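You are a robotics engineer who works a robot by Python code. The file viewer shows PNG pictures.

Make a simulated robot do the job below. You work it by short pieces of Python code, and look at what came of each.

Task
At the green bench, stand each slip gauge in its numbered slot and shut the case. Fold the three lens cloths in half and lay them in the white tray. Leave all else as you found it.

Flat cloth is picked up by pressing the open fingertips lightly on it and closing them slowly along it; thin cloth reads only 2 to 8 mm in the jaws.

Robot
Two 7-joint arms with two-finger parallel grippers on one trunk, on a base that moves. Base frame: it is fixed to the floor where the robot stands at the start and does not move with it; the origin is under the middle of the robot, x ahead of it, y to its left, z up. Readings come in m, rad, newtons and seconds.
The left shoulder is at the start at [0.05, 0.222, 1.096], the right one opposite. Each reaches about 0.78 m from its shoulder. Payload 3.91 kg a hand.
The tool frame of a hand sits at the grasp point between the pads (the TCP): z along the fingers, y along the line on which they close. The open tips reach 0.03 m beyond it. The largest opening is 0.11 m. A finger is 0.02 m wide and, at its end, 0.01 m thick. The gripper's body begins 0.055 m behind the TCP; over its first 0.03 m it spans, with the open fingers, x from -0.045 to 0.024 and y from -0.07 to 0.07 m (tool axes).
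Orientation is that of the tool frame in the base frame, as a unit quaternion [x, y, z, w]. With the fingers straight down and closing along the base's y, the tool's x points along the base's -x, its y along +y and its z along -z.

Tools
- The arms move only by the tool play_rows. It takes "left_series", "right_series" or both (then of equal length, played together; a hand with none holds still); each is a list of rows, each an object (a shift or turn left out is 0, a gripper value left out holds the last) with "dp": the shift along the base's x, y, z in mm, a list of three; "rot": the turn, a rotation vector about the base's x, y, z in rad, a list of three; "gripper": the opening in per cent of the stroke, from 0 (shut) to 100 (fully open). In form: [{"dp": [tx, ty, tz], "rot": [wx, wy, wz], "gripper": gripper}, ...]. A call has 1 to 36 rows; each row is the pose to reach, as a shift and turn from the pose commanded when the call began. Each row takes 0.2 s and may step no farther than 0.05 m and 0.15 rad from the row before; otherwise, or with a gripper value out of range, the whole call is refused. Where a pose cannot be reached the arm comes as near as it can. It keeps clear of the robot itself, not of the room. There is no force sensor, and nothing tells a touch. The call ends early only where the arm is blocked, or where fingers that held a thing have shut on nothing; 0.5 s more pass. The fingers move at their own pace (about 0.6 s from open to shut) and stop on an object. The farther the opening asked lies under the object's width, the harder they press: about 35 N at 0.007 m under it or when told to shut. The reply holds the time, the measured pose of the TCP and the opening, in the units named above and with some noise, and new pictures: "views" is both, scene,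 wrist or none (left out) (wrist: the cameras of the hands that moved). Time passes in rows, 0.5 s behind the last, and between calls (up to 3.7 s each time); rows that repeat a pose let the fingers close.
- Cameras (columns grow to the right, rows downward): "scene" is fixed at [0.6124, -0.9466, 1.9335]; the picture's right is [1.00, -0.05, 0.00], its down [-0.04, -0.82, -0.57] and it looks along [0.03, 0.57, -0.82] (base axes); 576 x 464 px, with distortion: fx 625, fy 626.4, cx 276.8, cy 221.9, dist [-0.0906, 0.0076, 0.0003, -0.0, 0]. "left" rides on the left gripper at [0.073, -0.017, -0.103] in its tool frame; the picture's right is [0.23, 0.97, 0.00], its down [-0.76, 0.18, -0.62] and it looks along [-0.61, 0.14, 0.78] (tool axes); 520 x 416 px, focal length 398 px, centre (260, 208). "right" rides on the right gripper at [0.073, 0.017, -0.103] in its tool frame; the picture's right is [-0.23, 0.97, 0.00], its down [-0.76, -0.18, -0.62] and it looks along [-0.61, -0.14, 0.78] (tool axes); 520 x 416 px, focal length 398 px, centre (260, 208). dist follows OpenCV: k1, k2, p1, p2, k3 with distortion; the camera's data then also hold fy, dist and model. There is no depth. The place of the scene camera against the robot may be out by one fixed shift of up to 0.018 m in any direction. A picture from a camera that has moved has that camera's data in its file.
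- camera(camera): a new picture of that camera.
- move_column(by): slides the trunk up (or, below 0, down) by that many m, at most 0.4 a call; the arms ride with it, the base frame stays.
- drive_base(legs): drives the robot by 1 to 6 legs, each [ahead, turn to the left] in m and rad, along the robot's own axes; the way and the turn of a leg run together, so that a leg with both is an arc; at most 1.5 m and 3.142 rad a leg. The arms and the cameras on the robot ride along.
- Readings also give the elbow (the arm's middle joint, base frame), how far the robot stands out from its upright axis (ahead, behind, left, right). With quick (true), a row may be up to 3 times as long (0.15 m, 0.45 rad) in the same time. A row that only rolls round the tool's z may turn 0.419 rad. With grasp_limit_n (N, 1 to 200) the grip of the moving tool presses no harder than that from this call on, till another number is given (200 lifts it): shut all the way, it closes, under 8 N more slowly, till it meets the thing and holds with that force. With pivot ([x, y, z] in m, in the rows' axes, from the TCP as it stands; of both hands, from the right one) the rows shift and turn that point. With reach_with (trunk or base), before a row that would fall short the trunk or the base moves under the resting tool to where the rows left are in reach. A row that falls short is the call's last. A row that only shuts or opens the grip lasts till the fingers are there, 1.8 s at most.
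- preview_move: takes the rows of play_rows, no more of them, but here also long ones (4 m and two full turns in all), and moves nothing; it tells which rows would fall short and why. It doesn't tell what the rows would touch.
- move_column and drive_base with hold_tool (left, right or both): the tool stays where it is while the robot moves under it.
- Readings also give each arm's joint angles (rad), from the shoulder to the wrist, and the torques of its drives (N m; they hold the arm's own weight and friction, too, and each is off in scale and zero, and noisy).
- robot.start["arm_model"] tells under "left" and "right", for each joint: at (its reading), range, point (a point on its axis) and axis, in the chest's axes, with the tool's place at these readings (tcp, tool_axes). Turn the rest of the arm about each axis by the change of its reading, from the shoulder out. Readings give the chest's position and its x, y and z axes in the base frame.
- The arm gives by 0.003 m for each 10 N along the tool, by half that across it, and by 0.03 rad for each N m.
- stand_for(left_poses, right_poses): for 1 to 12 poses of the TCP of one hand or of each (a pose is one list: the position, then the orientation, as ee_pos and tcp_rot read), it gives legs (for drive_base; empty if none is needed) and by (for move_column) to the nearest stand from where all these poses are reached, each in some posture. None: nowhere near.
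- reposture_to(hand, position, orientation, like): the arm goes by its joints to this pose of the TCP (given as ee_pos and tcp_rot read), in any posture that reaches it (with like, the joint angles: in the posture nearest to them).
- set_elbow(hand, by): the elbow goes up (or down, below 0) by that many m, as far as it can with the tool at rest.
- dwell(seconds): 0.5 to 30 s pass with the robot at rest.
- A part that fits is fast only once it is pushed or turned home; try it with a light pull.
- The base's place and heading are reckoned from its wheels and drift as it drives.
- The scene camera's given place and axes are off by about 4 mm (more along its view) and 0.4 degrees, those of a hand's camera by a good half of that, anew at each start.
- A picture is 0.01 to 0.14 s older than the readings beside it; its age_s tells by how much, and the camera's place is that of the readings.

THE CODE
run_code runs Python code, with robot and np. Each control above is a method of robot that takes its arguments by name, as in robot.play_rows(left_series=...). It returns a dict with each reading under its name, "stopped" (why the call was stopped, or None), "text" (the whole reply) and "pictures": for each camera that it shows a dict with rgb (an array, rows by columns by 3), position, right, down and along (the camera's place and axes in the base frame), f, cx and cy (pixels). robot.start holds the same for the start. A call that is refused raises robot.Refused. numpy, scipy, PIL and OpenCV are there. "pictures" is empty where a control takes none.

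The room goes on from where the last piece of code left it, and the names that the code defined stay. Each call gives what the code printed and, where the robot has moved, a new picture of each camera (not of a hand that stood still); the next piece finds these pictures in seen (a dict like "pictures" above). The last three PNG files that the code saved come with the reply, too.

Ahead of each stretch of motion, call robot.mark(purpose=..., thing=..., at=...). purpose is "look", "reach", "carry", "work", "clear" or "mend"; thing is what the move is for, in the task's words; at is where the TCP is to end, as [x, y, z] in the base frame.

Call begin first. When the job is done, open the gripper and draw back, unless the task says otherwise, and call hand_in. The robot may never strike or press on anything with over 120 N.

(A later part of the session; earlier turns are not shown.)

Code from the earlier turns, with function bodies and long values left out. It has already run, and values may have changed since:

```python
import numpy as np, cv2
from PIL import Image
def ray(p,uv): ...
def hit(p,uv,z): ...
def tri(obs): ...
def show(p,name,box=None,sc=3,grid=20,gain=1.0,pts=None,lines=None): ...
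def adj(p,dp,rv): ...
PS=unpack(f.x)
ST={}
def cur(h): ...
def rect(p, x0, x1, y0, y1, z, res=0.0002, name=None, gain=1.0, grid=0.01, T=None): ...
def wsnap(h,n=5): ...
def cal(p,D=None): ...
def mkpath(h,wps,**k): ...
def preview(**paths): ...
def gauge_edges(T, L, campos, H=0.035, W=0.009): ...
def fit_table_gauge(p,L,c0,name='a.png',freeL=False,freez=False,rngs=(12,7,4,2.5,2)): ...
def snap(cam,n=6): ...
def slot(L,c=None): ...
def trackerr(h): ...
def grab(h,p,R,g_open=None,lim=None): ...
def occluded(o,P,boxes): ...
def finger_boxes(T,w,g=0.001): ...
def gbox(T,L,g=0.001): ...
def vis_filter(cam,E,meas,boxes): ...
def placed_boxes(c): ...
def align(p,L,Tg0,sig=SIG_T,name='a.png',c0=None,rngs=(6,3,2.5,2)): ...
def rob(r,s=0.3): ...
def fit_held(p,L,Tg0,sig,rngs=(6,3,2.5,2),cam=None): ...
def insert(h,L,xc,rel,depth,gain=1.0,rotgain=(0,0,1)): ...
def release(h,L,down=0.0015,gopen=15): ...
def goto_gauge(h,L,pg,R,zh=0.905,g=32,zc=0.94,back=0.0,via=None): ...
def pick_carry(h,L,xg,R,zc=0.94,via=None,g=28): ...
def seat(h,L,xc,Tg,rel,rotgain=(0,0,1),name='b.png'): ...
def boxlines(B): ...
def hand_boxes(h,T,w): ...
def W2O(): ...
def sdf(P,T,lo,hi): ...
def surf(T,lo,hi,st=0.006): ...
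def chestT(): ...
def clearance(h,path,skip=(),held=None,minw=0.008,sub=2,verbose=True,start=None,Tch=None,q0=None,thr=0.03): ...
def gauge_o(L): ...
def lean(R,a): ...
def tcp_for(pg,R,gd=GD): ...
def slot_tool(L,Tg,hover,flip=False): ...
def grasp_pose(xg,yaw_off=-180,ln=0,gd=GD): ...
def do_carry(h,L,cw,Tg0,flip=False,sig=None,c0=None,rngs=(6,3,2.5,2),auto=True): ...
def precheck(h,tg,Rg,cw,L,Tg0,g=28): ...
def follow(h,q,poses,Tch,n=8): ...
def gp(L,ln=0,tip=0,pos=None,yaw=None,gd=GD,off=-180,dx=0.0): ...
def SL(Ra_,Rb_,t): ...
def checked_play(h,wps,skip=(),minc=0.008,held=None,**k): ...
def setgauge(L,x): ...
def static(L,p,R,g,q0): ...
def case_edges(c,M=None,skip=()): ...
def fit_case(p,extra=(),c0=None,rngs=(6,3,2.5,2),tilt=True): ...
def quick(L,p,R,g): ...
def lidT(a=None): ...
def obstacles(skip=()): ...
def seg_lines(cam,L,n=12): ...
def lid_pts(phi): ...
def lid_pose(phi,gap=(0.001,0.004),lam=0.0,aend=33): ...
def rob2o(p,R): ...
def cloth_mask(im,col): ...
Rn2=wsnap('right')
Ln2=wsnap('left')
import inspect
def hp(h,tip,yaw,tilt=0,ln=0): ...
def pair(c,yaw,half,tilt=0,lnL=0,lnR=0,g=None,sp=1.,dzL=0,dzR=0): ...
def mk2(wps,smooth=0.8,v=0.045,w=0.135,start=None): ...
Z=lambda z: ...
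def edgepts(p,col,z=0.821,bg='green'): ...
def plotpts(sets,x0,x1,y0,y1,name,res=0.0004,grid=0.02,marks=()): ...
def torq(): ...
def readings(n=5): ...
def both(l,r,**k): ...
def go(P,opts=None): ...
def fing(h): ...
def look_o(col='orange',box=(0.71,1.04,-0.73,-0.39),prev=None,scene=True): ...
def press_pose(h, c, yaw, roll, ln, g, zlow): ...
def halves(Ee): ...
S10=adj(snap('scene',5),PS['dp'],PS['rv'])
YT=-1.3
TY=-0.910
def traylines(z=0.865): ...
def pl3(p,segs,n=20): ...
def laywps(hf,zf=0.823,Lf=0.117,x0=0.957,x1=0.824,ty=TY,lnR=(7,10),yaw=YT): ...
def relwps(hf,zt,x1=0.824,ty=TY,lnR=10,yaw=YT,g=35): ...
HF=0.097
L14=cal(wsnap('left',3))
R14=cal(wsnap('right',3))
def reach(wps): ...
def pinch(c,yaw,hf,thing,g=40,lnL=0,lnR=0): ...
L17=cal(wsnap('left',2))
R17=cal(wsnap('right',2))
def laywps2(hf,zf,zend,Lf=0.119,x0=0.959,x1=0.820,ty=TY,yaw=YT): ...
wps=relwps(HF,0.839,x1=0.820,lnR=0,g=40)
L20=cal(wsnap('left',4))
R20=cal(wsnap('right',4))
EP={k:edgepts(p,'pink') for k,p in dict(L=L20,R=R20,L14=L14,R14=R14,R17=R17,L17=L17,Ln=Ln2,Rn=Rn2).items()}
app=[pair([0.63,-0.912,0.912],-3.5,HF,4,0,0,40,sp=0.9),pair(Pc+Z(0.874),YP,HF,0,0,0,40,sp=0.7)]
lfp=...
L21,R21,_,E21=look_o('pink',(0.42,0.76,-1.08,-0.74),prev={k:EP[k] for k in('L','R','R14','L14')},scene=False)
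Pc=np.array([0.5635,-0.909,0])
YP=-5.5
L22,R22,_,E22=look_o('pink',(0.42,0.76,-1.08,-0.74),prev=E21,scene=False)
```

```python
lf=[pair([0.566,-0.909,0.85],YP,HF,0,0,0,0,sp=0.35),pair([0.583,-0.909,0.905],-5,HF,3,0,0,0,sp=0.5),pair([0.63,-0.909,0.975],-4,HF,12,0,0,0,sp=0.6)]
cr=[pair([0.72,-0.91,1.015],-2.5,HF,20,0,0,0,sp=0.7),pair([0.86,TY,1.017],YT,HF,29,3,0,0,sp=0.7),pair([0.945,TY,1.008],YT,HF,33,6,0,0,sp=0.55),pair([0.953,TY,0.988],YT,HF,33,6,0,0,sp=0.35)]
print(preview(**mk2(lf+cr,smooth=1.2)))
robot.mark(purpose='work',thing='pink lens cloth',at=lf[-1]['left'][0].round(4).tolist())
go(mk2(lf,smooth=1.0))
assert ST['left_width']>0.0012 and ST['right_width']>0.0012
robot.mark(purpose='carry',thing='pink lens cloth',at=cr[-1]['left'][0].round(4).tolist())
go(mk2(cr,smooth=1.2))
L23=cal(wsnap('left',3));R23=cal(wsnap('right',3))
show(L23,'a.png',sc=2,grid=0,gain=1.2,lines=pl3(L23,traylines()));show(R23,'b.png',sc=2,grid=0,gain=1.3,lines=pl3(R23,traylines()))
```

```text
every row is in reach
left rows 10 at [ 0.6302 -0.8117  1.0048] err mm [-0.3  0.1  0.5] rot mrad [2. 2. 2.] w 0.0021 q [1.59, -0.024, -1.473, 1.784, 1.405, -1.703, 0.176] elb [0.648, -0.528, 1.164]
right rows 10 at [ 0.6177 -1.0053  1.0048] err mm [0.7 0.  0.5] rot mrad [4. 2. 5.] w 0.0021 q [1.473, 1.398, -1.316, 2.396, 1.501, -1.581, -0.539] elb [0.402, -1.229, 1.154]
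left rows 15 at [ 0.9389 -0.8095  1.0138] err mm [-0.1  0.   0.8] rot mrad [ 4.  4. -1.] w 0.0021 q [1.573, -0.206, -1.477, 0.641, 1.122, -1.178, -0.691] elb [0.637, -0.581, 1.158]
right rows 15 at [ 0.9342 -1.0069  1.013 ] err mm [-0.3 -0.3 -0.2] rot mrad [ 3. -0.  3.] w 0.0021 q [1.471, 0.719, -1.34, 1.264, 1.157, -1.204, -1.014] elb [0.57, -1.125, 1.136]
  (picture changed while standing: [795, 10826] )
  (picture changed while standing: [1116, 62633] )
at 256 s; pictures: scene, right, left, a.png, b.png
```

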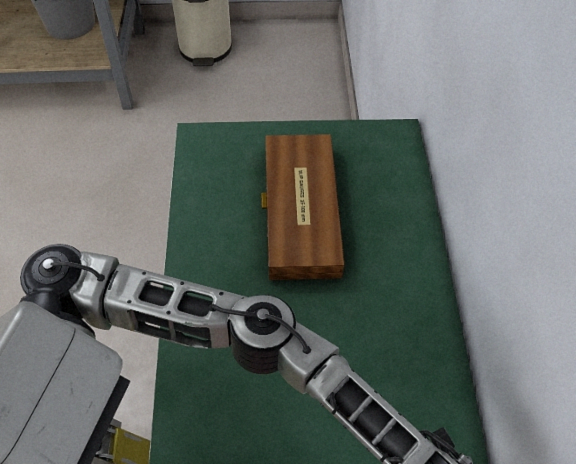

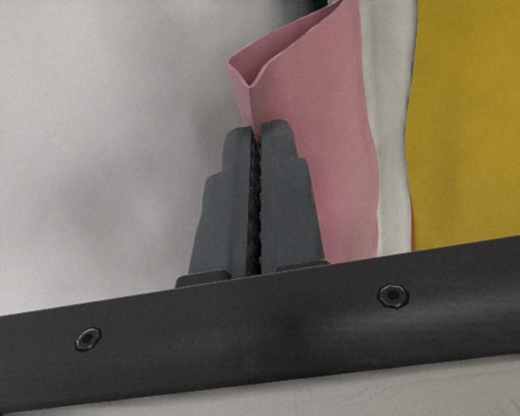

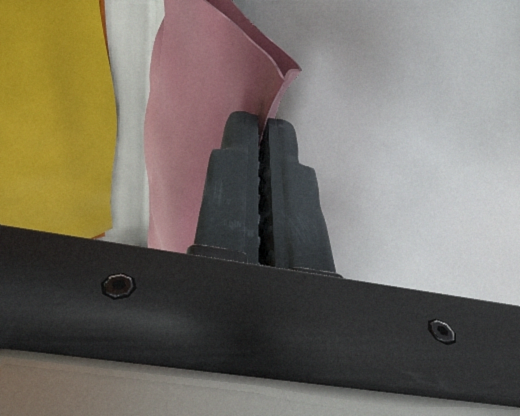

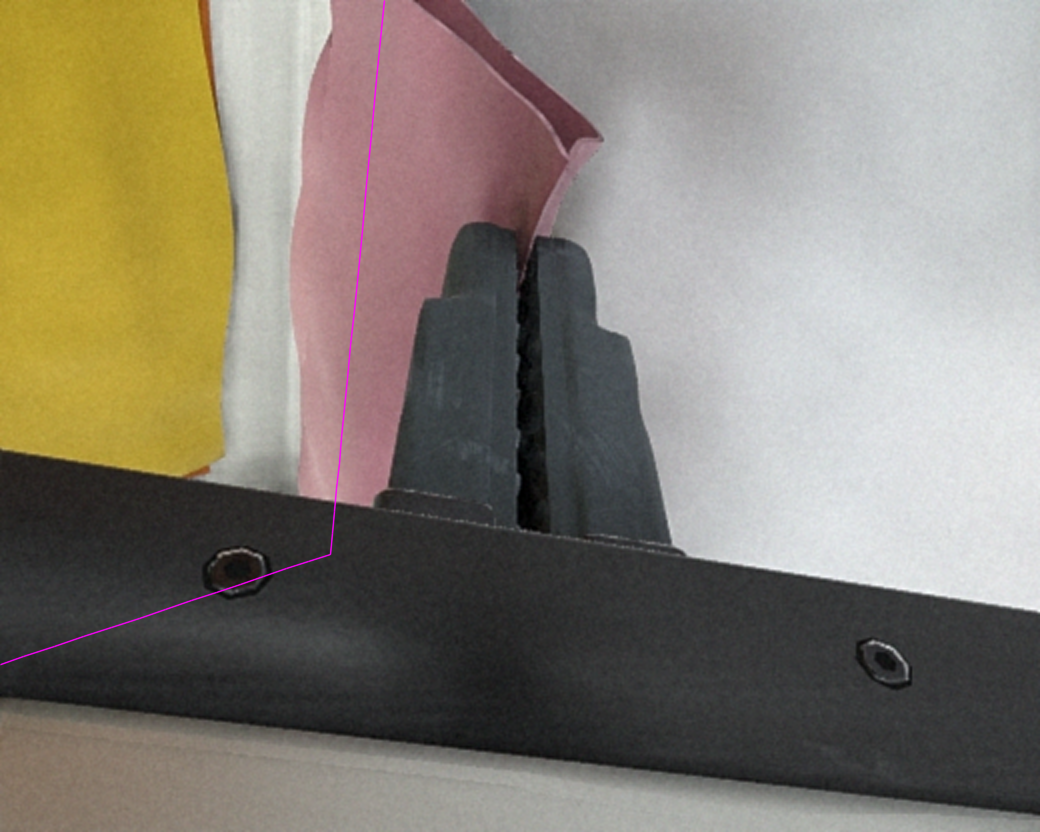

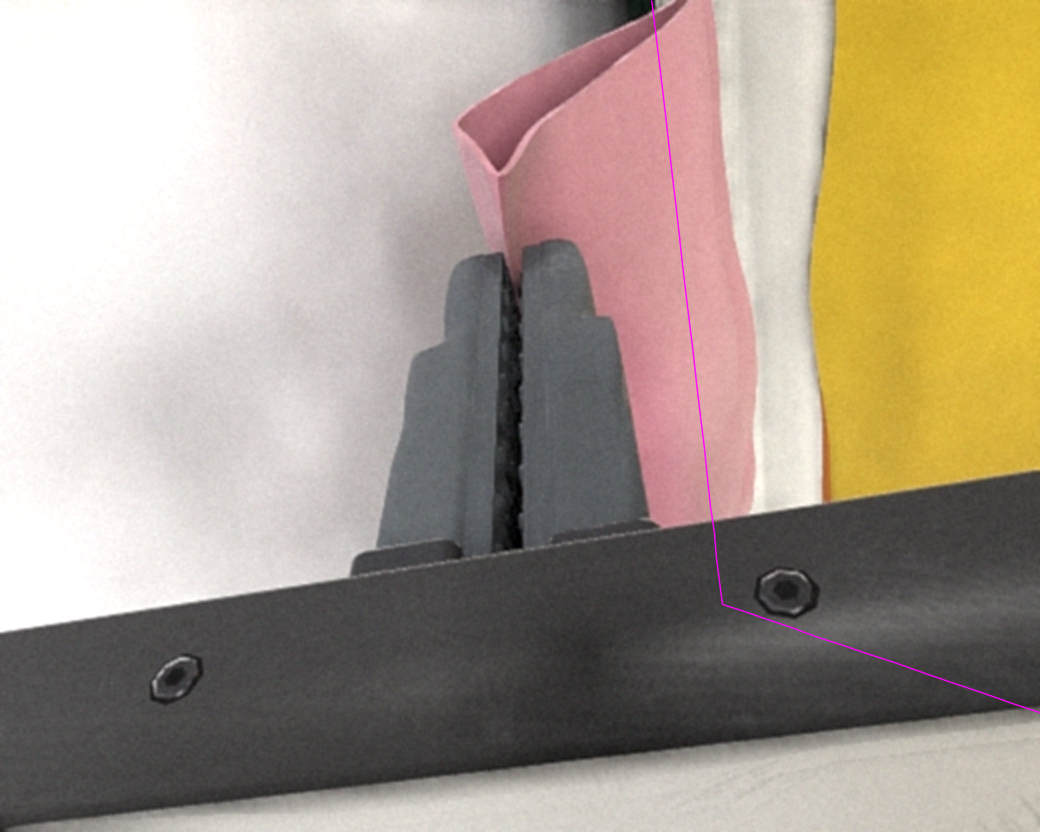

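```python
wps=laywps2(HF,0.831,0.846,x1=0.820)
go(mk2(wps))
L24=cal(wsnap('left',3));R24=cal(wsnap('right',3))
show(L24,'a.png',box=(160,10,520,290),sc=3,grid=20,gain=1.3);show(R24,'b.png',box=(10,10,370,290),sc=3,grid=20,gain=1.4)
```

```text
left rows 16 at [ 0.8092 -0.8123  0.8735] err mm [-0.3  0.4  0.3] rot mrad [-2.  4.  0.] w 0.0021 q [1.379, -0.068, -1.691, 1.201, 0.998, -1.302, -0.178] elb [0.64, -0.54, 1.097]
right rows 16 at [ 0.8053 -1.0069  0.8738] err mm [ 0.2 -0.2  0.6] rot mrad [ 5.  0. -1.] w 0.0021 q [1.227, 0.998, -1.482, 1.747, 1.025, -1.1, -0.71] elb [0.501, -1.181, 1.097]
at 259 s; pictures: scene, right, left, a.png, b.png
```

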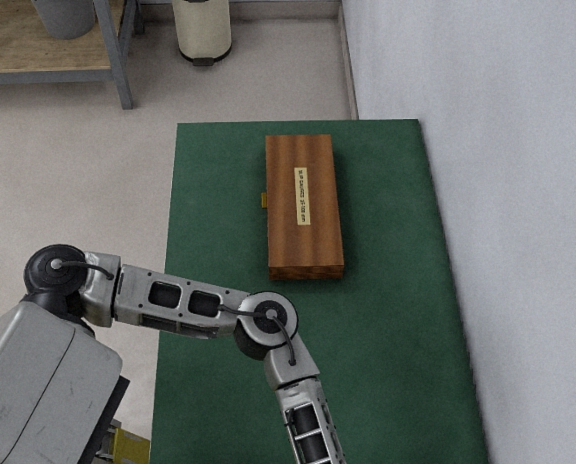

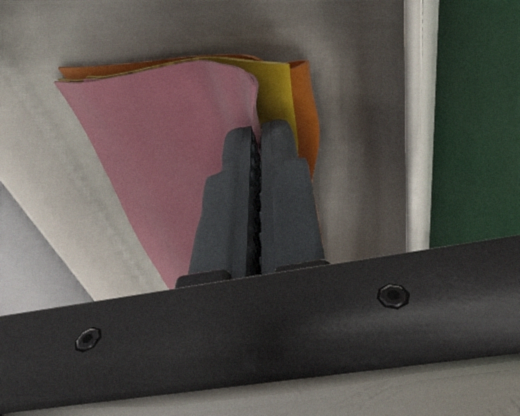

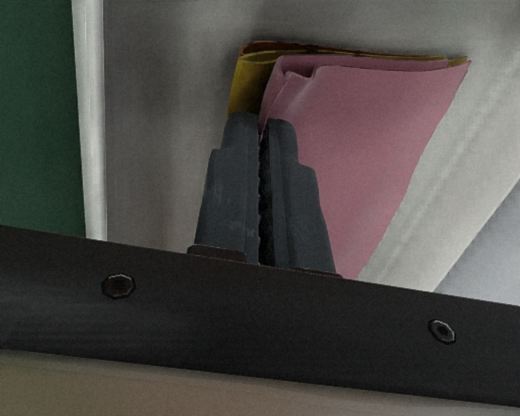

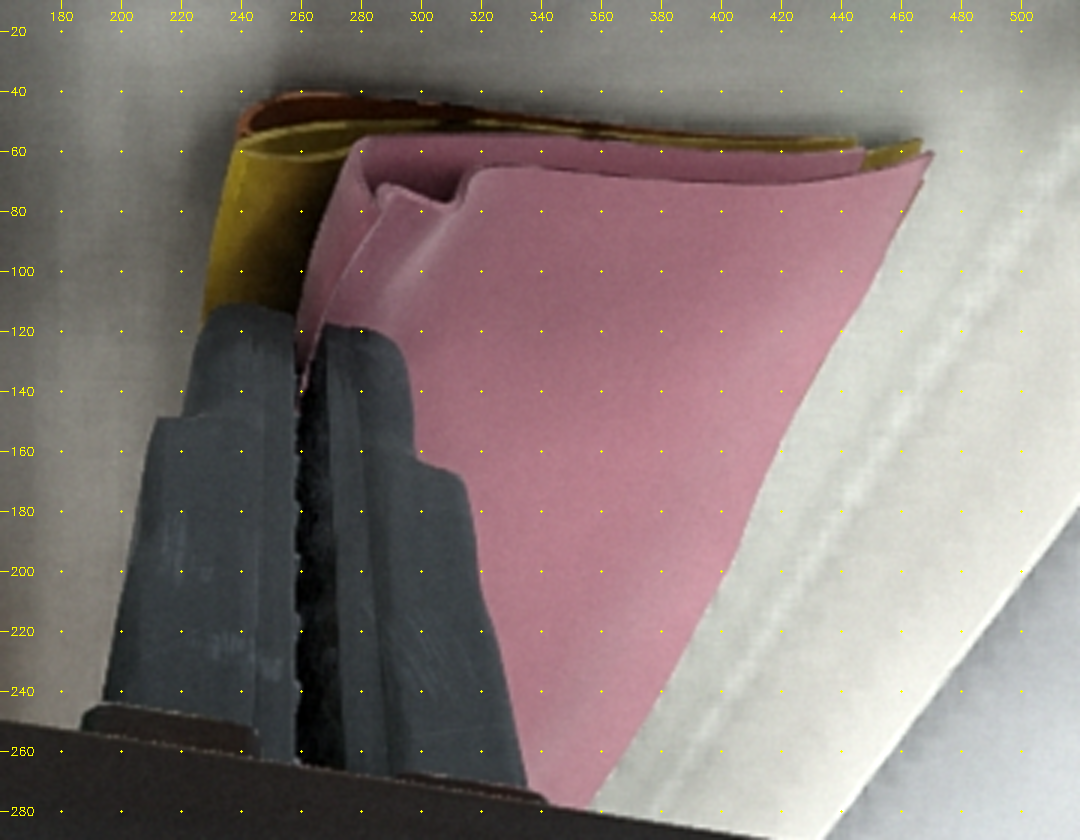

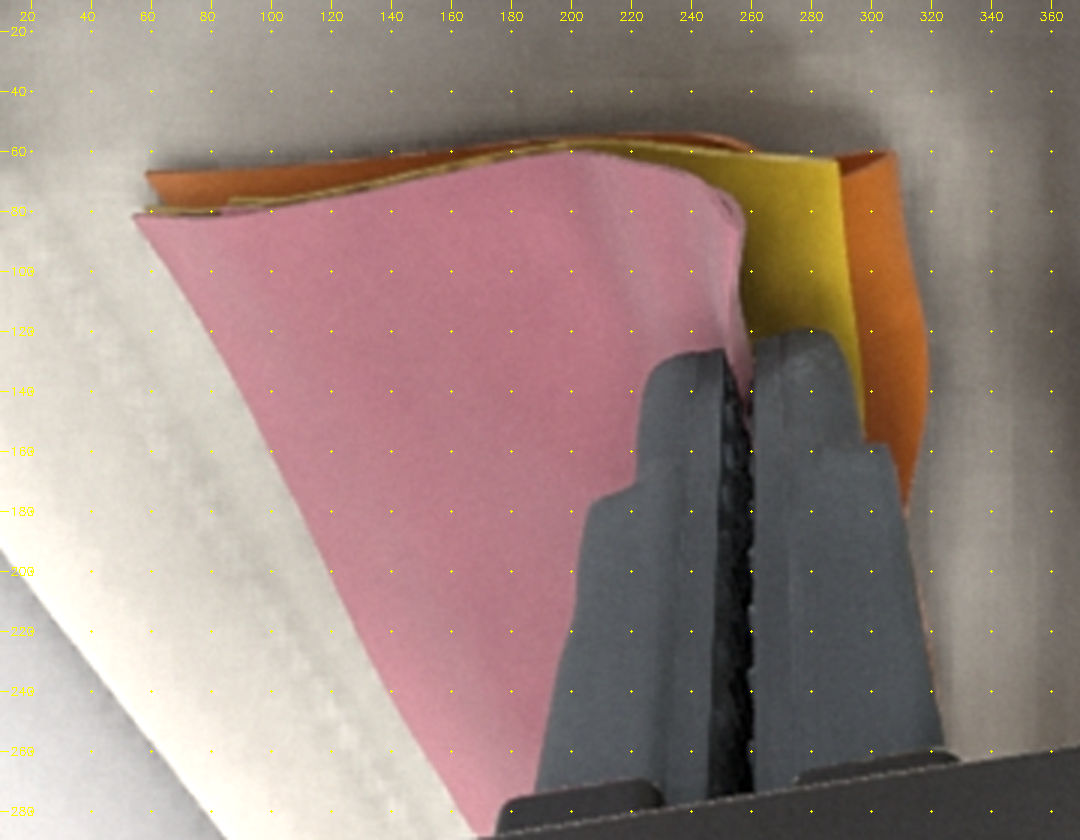

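```python
wps=relwps(HF,0.846,x1=0.820,lnR=0,g=40)
wps[-1]=pair([0.755,TY,0.985],YT,HF+0.012,20,0,0,100,sp=0.6)
robot.mark(purpose='clear',thing='pink lens cloth',at=wps[-1]['left'][0].round(4).tolist())
go(mk2(wps,smooth=0.5))
L25=cal(wsnap('left',6));R25=cal(wsnap('right',6));S25=adj(snap('scene',6),PS['dp'],PS['rv'])
show(L25,'a.png',sc=2,grid=20,gain=1.2);show(R25,'b.png',sc=2,grid=20,gain=1.3)
a,_,_=rect(L25,0.73,1.01,-1.10,-0.72,0.836,res=0.0005);b,_,_=rect(R25,0.73,1.01,-1.10,-0.72,0.836,res=0.0005)
Image.fromarray(np.clip(np.vstack([a,b])*1.3,0,255).astype(np.uint8)).save('c.png')
```

```text
left rows 11 at [ 0.7474 -0.8     1.0141] err mm [0.2 0.8 0.9] rot mrad [-1.  1.  7.] w 0.1099 q [1.593, 0.026, -1.487, 1.52, 1.241, -1.627, -0.087] elb [0.649, -0.513, 1.168]
right rows 11 at [ 0.7423 -1.0187  1.0135] err mm [0.  0.  0.3] rot mrad [3. 2. 5.] w 0.1099 q [1.457, 1.176, -1.323, 2.004, 1.342, -1.477, -0.761] elb [0.464, -1.208, 1.149]
  (picture changed while standing: [0, 3474, 0, 0, 0] )
at 262 s; pictures: scene, right, left, a.png, b.png, c.png
```

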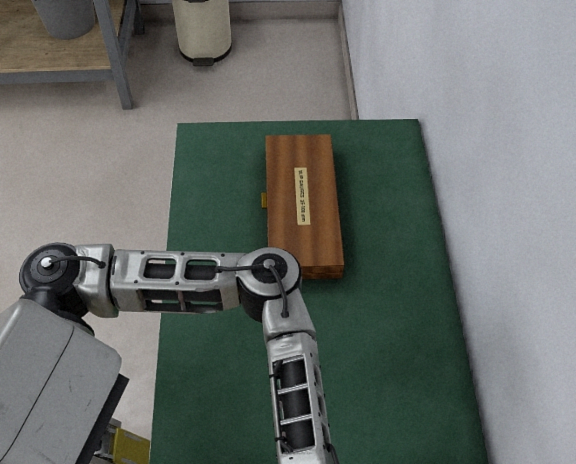

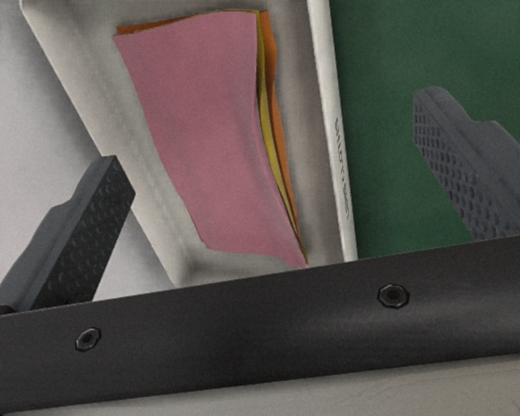

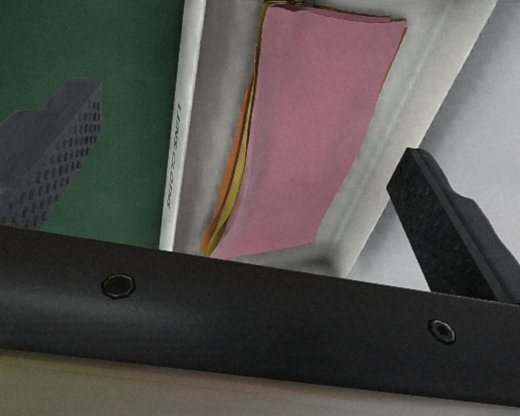

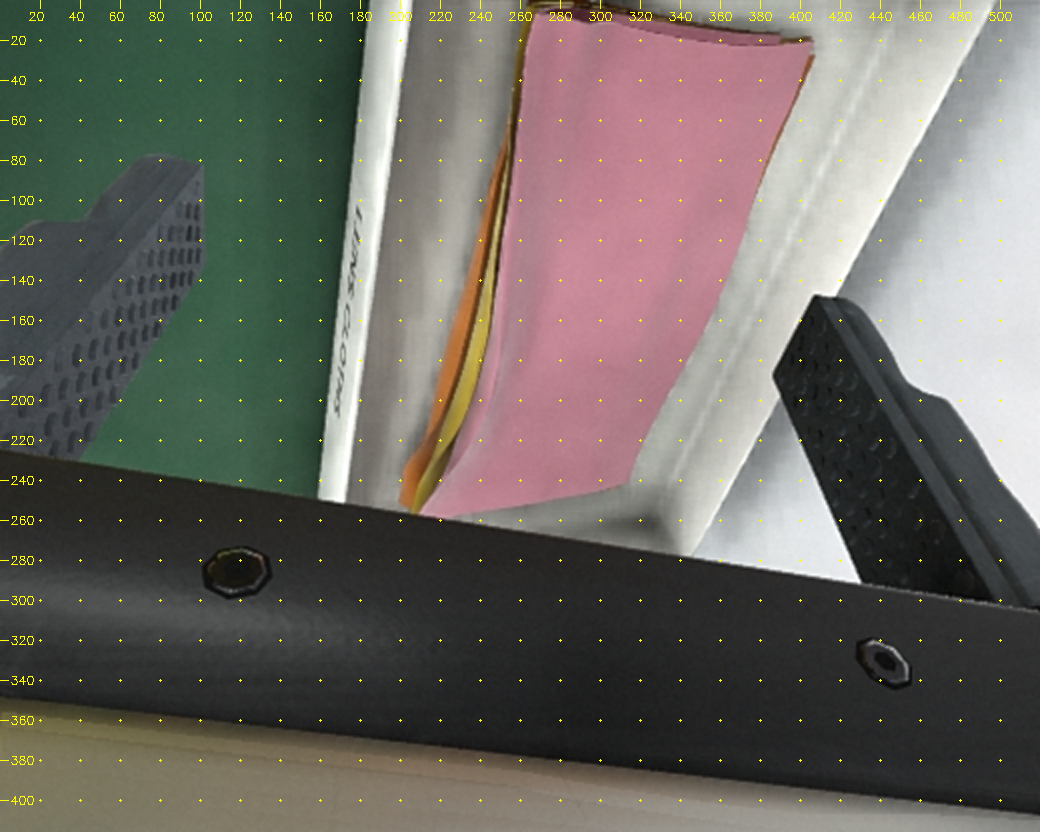

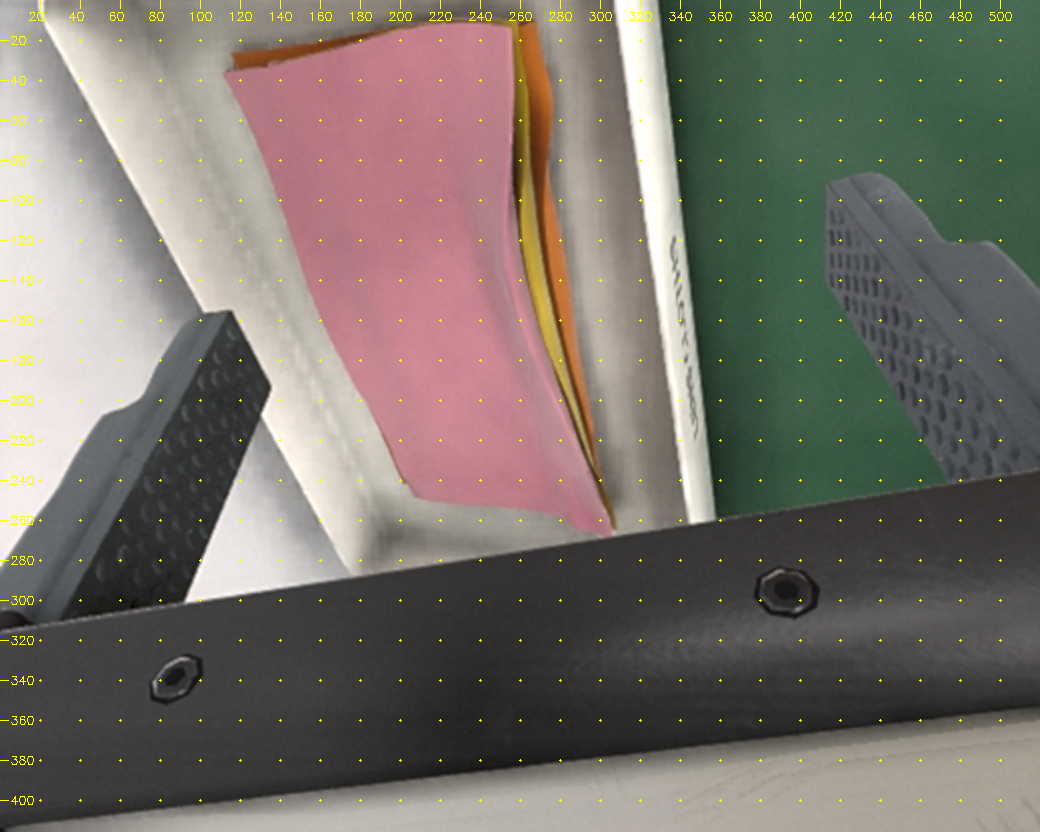

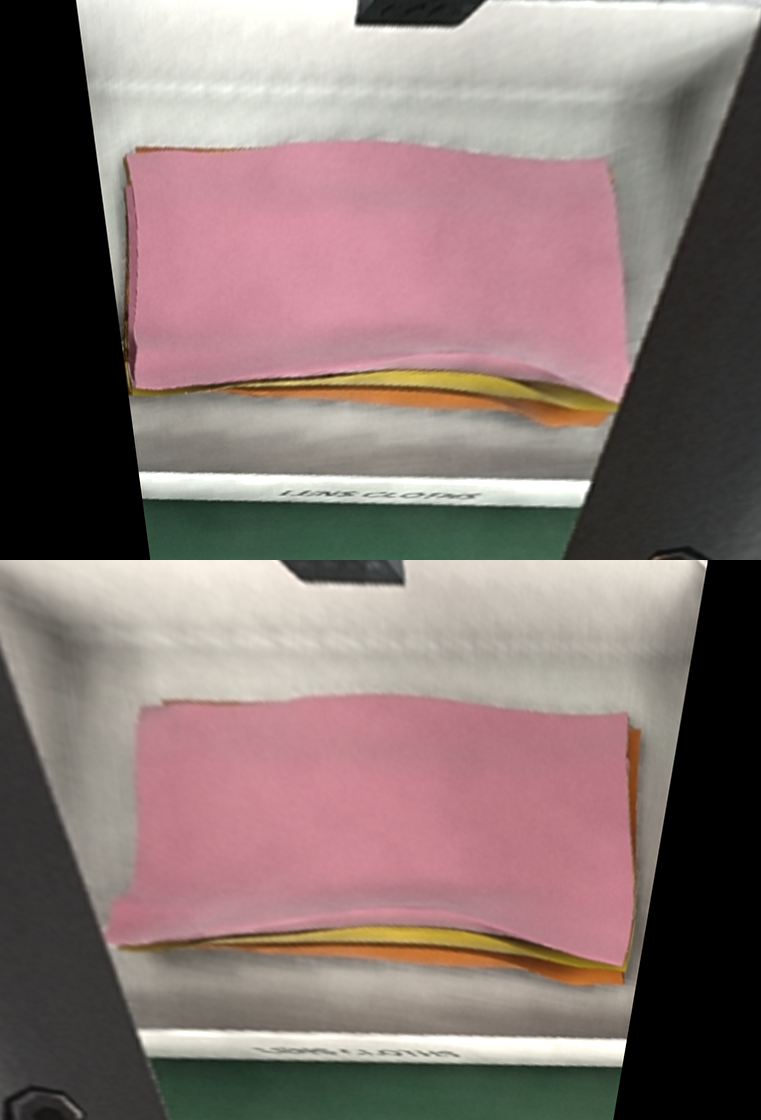

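```python
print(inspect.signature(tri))
def tri2(a,ua,b,ub):
    va=ray(a,np.array([ua],float))[0];vb=ray(b,np.array([ub],float))[0];oa=np.array(a['position']);ob=np.array(b['position'])
    t=np.linalg.lstsq(np.c_[va,-vb],ob-oa,rcond=None)[0];pa=oa+t[0]*va;pb=ob+t[1]*vb
    return ((pa+pb)/2).round(4),round(np.linalg.norm(pa-pb),4)
for n,ua,ub in(('top-left corner',(405,20.5),(207,249)),('top-right corner',(313,242),(112,36)),('fold left',(267,6),(306,266)),('fold right',(210,257),(255,14))):
    print(n,tri2(L25,ua,R25,ub))
print('pink corner pairs L',hit(L25,np.array([[405,20.5],[390,17.5]]),0.834).round(4).tolist(),'R',hit(R25,np.array([[112,36.],[133,31.5]]),0.834).round(4).tolist())
show(L25,'a.png',box=(180,0,430,270),sc=4,grid=20,gain=1.3);show(R25,'b.png',box=(90,0,340,280),sc=4,grid=20,gain=1.4)
show(S25,'c.png',box=(230,110,400,300),sc=5,grid=0,gain=1.3)
d=np.abs(cv2.GaussianBlur(S25['rgb']-S10['rgb'],(0,0),1)).max(2)[125:215,255:345];print('case diff',d.max(),d.mean())
```

```text
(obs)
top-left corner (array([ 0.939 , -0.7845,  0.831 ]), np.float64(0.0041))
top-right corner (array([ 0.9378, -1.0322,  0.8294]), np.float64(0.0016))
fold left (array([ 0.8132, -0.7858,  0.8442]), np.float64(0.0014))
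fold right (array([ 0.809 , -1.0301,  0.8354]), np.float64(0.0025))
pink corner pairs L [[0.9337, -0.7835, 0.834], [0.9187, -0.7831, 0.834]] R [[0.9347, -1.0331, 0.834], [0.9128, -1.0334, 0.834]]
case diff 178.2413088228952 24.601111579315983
at 262 s; pictures: a.png, b.png, c.png
```

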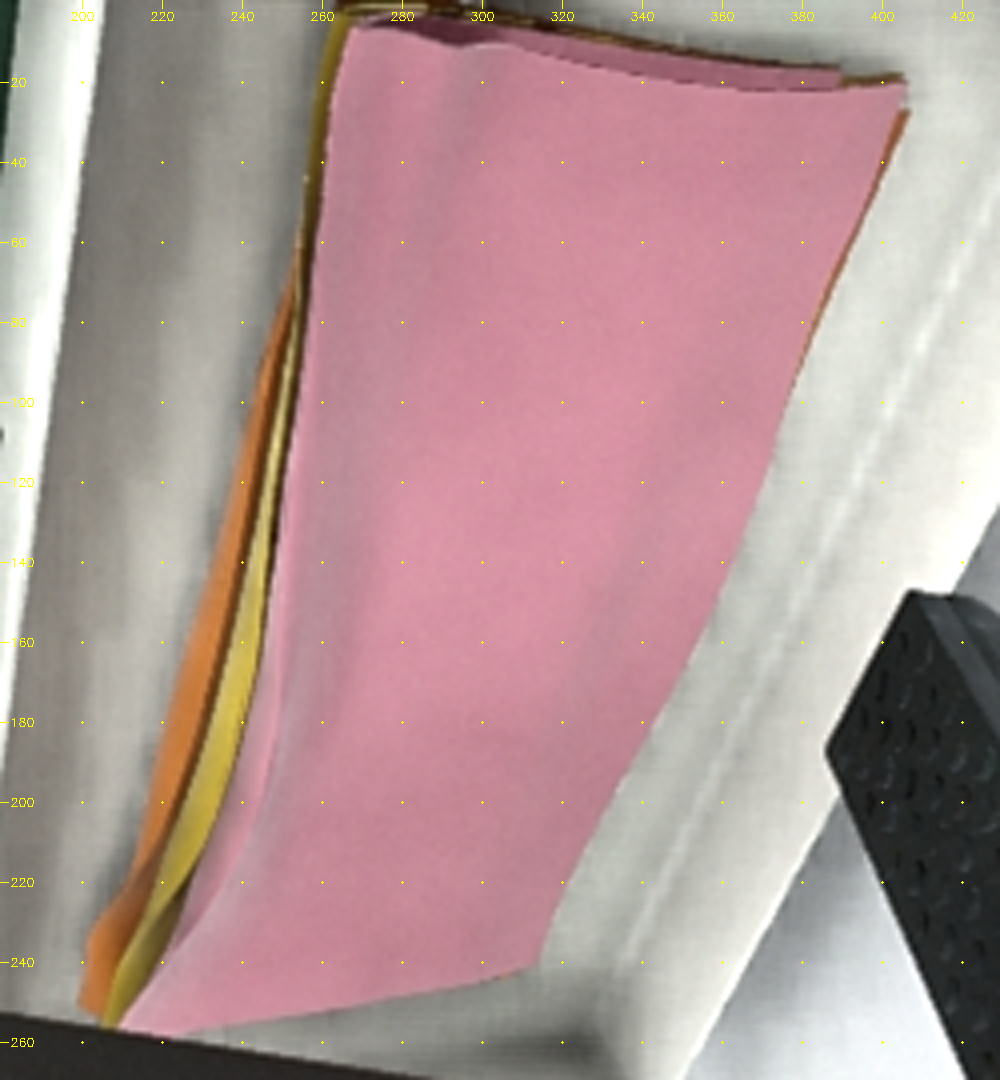

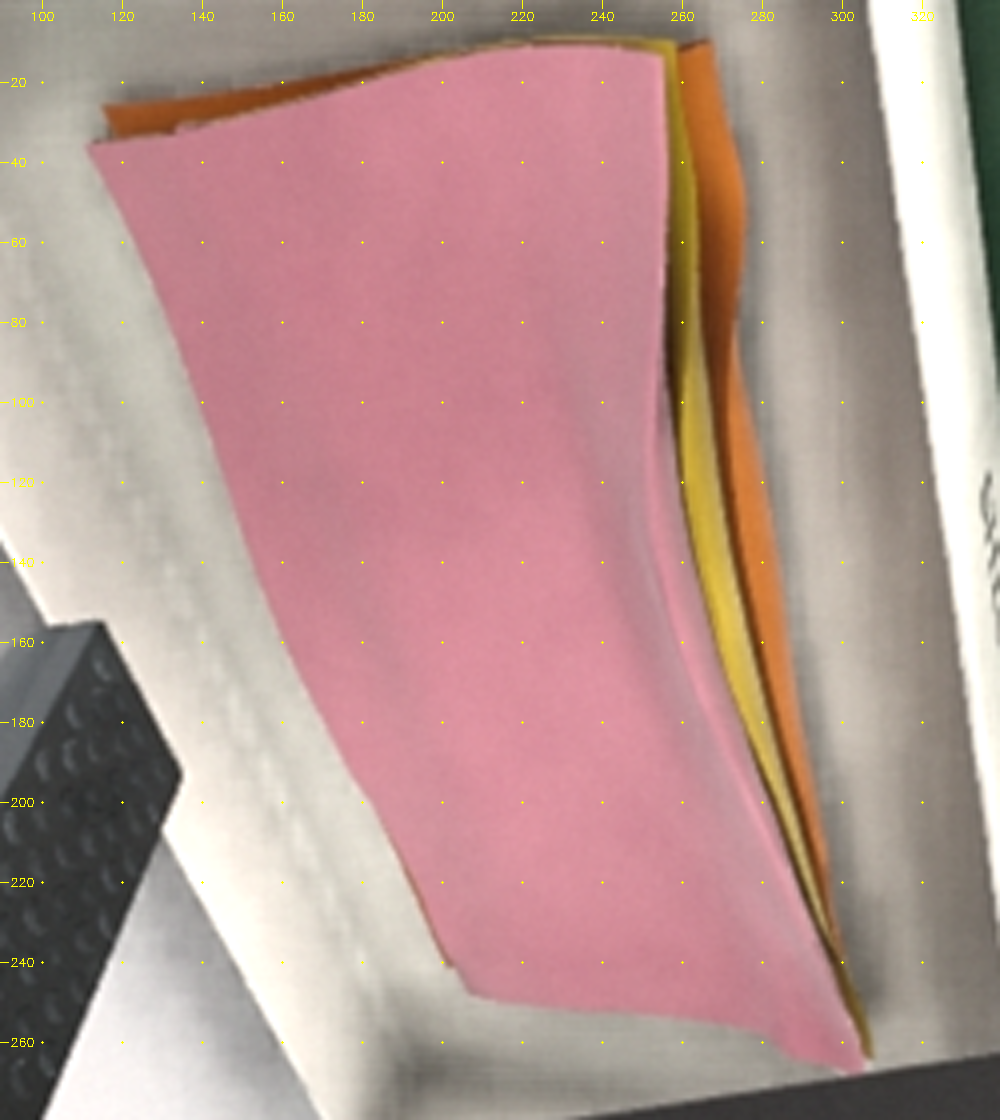

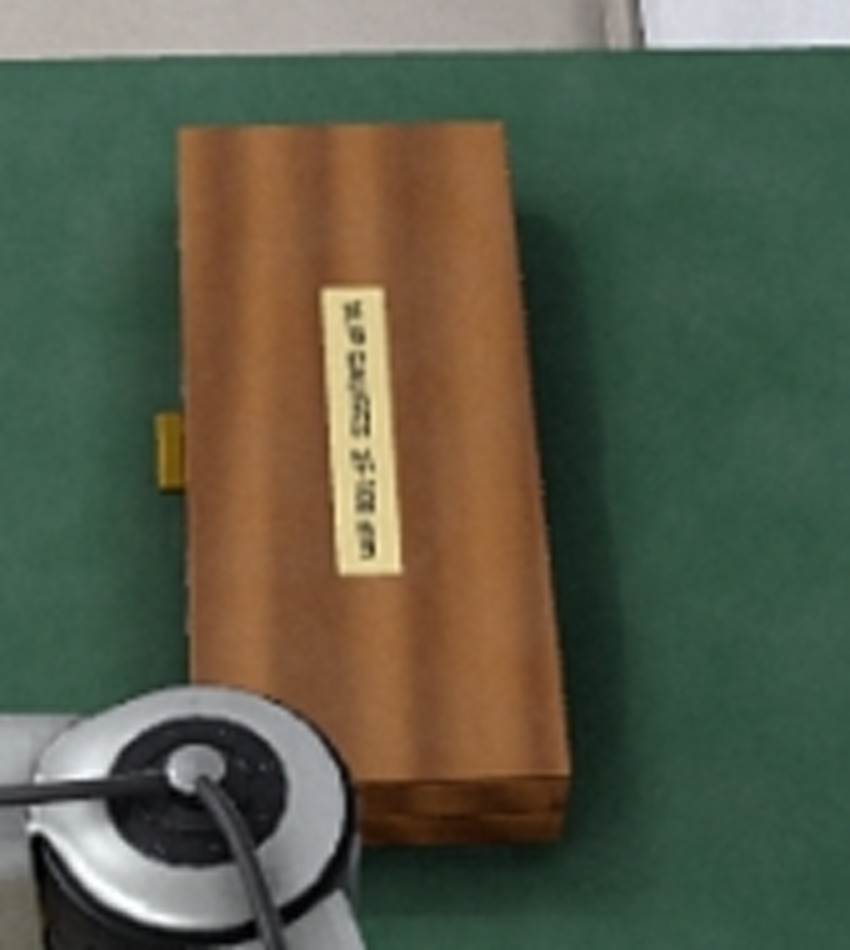

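```python
from scipy.interpolate import splprep,splev
cl=np.array([(266,7),(262,30),(260.5,60),(257.5,100),(253.5,140),(251,165),(249.5,185),(246,202),(240,216),(232,229),(222,242),(210,256)],float)
cr_=np.array([(255,14),(256,40),(255.5,70),(254,95),(251.5,112),(251.5,130),(255,150),(261,170),(269,190),(279,211),(292,239),(305,266)],float)
def dens(c,n=300):
    tck,u=splprep(c.T,s=4);return np.array(splev(np.linspace(0,1,n),tck)).T
A=dens(cl);B=dens(cr_)
oa=np.array(L25['position']);ob=np.array(R25['position']);bl=(ob-oa)/np.linalg.norm(ob-oa)
e1=np.cross(bl,[0,0,1]);e1/=np.linalg.norm(e1);e2=np.cross(bl,e1)
ang=lambda v:np.degrees(np.arctan2(v@e1,np.abs(v@e2)))
aa=ang(ray(L25,A));ab=ang(ray(R25,B))[::-1];B=B[::-1]
print(oa,ob);print(aa[::25].round(2),aa[-1]);print(ab[::25].round(2),ab[-1])
ia=np.abs(aa).argmax();ib=np.abs(ab).argmax();print('peak',aa[ia],ab[ib],tri2(L25,A[ia],R25,B[ib]))
off=aa[ia]-ab[ib];ab2=ab+off
for d in(0.3,0.7,1.2,2.0):
    for side in(0,1):
        sa=slice(0,ia) if side==0 else slice(ia,None);sb=slice(0,ib) if side==0 else slice(ib,None)
        i=np.arange(300)[sa][np.abs(np.abs(aa[sa])-(abs(aa[ia])-d)).argmin()];j=np.arange(300)[sb][np.abs(np.abs(ab2[sb])-(abs(aa[ia])-d)).argmin()]
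        print(d,side,tri2(L25,A[i],R25,B[j]))
```

```text
[ 0.7002 -0.7288  1.1031] [ 0.6889 -1.0918  1.1028]
[-23.63 -23.92 -24.32 -24.8  -25.36 -25.95 -26.56 -27.17 -27.71 -27.9  -27.41 -26.01] -23.952833720302337
[-24.26 -25.16 -26.13 -27.04 -27.75 -28.13 -28.08 -27.55 -26.67 -25.65 -24.68 -23.95] -23.605469320926158
peak -27.909748581182026 -28.16904840309342 (array([ 0.8219, -0.9332,  0.8626]), np.float64(0.0012))
0.3 0 (array([ 0.8212, -0.9092,  0.8624]), np.float64(0.0012))
0.3 1 (array([ 0.8202, -0.9541,  0.8615]), np.float64(0.0012))
0.7 0 (array([ 0.8198, -0.8942,  0.8619]), np.float64(0.0012))
0.7 1 (array([ 0.8181, -0.9647,  0.8608]), np.float64(0.0012))
1.2 0 (array([ 0.8184, -0.8784,  0.8603]), np.float64(0.0012))
1.2 1 (array([ 0.8159, -0.9738,  0.8595]), np.float64(0.0012))
2.0 0 (array([ 0.8161, -0.8554,  0.8578]), np.float64(0.0013))
2.0 1 (array([ 0.8123, -0.9862,  0.8574]), np.float64(0.0012))
at 262 s; pictures: none, as the robot has not moved
```

```python
ys=-0.925
wp=[hp('right',[0.835,-0.945,0.91],YT,14,10)+(20,0.8),hp('right',[0.843,ys,0.868],YT,12,11)+(3,0.5),hp('right',[0.837,ys,0.855],YT,12,11)+(3,0.2),
    hp('right',[0.825,ys,0.847],YT,12,11)+(3,0.15),hp('right',[0.820,ys,0.840],YT,12,11)+(3,0.12)]
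rr=mkpath('right',wp,smooth=0.6)
lp=cur('left')[0]
for p_,R_,g_ in rr: print((p_+0.03*R_[:,2]).round(4),round(g_),'wrist',(p_-0.19*R_[:,2]).round(3))
robot.mark(purpose='work',thing='pink lens cloth',at=rr[-1][0].round(4).tolist())
go(dict(right=rr))
L26=cal(wsnap('left',3));R26=cal(wsnap('right',3))
show(L26,'a.png',sc=2,grid=0,gain=1.3);show(R26,'b.png',sc=2,grid=0,gain=1.4)
```

```text
[ 0.7621 -1.0104  0.9762] 91 wrist [ 0.689 -1.013  1.184]
[ 0.783  -0.9917  0.9572] 70 wrist [ 0.716 -1.004  1.166]
[ 0.8038 -0.973   0.9382] 50 wrist [ 0.742 -0.995  1.148]
[ 0.8247 -0.9543  0.9194] 30 wrist [ 0.769 -0.986  1.13 ]
[ 0.8368 -0.9405  0.9006] 16 wrist [ 0.785 -0.978  1.111]
[ 0.8404 -0.9316  0.8819] 9 wrist [ 0.792 -0.971  1.093]
[ 0.842  -0.9251  0.8661] 3 wrist [ 0.796 -0.966  1.077]
[ 0.8386 -0.925   0.8584] 3 wrist [ 0.793 -0.966  1.07 ]
[ 0.8341 -0.925   0.8531] 3 wrist [ 0.788 -0.966  1.064]
[ 0.8289 -0.925   0.8496] 3 wrist [ 0.783 -0.966  1.061]
[ 0.8243 -0.925   0.846 ] 3 wrist [ 0.778 -0.966  1.057]
[ 0.8213 -0.925   0.8419] 3 wrist [ 0.776 -0.966  1.053]
[ 0.82  -0.925  0.84 ] 3 wrist [ 0.774 -0.966  1.051]
right rows 13 at [ 0.814  -0.9303  0.8696] err mm [0.3 0.3 0.8] rot mrad [-3. -1.  2.] w 0.0032 q [1.241, 0.789, -1.429, 1.543, 1.342, -1.187, -0.848] elb [0.547, -1.14, 1.086]
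at 265 s; pictures: scene, right, a.png, b.png
```

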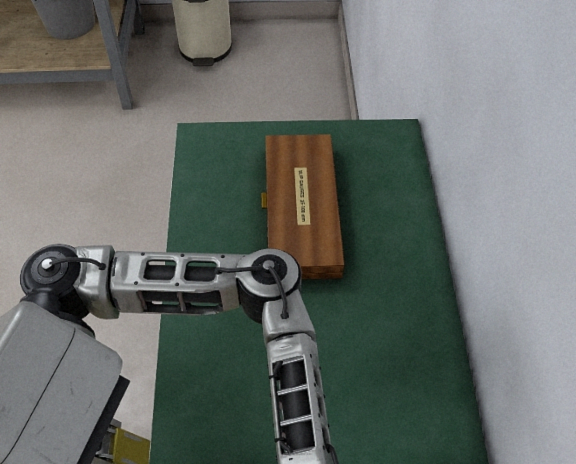

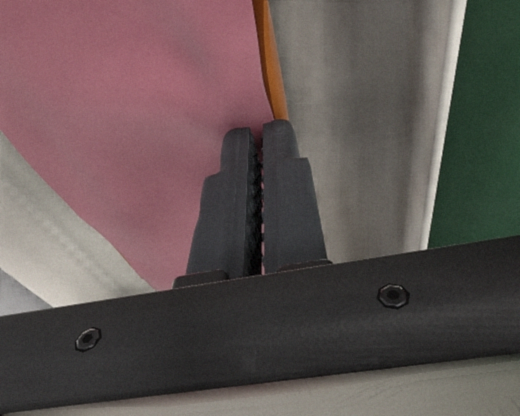

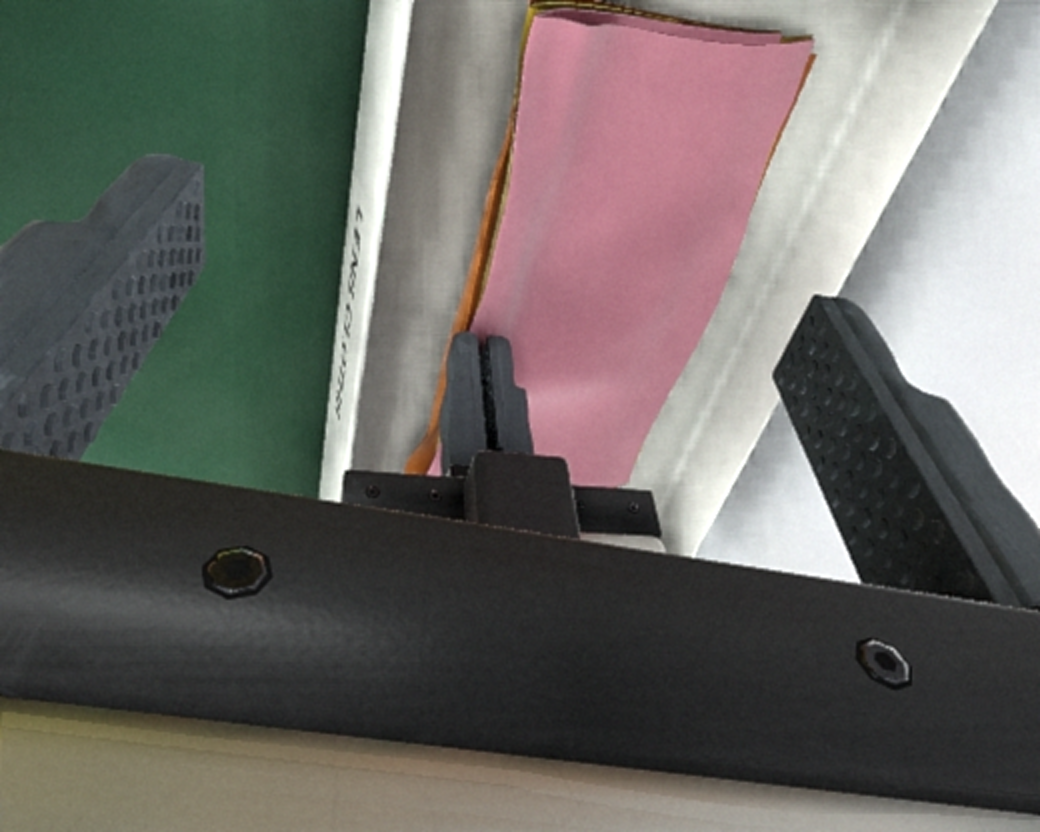

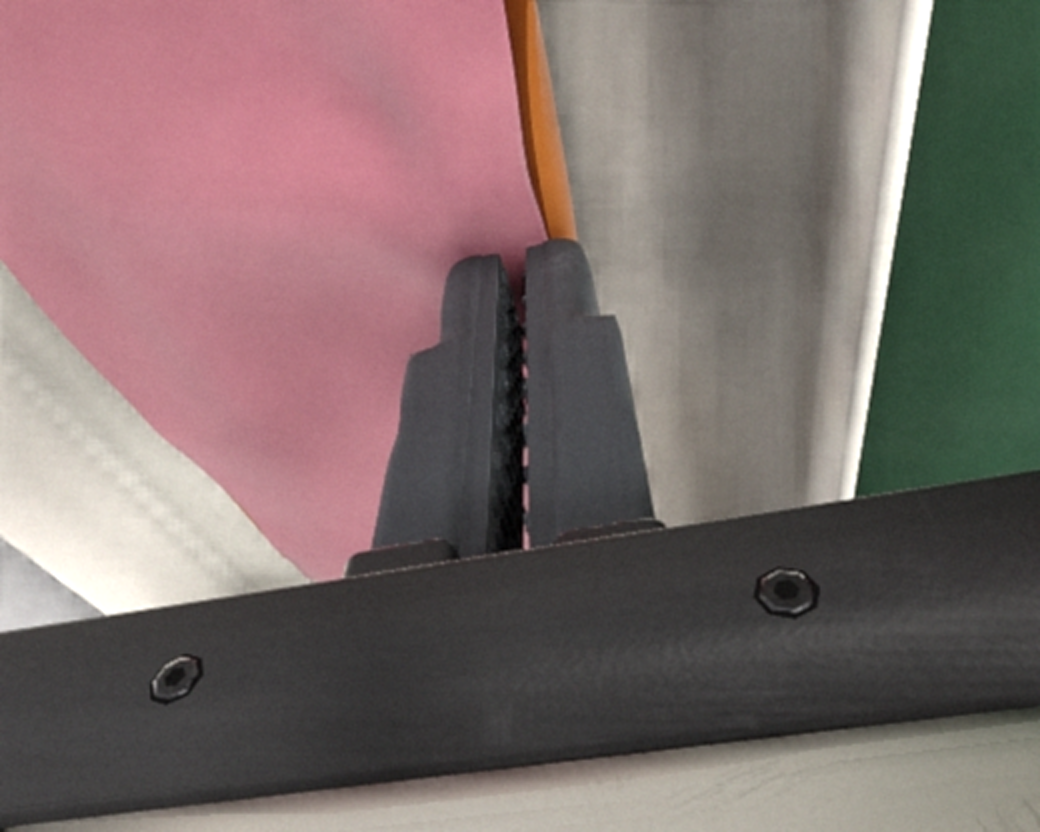

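```python
wp=[hp('right',[0.818,ys,0.862],YT,12,11)+(3,0.2),hp('right',[0.808,-0.94,0.905],YT,14,9)+(10,0.6),hp('right',[0.753,-1.019,0.985],YT,20,0)+(100,0.8)]
rr=mkpath('right',wp,smooth=0.6)
robot.mark(purpose='clear',thing='pink lens cloth',at=rr[-1][0].round(4).tolist())
go(dict(right=rr))
L27=cal(wsnap('left',6));R27=cal(wsnap('right',6))
show(L27,'a.png',box=(180,0,430,270),sc=4,grid=20,gain=1.3);show(R27,'b.png',box=(90,0,340,280),sc=4,grid=20,gain=1.4)
a,_,_=rect(L27,0.73,1.01,-1.10,-0.72,0.836,res=0.0005);b,_,_=rect(R27,0.73,1.01,-1.10,-0.72,0.836,res=0.0005)
Image.fromarray(np.clip(np.vstack([a,b])*1.3,0,255).astype(np.uint8)).save('c.png')
```

```text
right rows 9 at [ 0.7428 -1.0188  1.0137] err mm [ 0.1 -0.   0.5] rot mrad [ 0. -1.  5.] w 0.1095 q [1.45, 1.173, -1.302, 2.002, 1.342, -1.492, -0.766] elb [0.465, -1.207, 1.145]
  (picture changed while standing: [0, 77536, 0, 0, 0] )
at 267 s; pictures: scene, right, a.png, b.png, c.png
```

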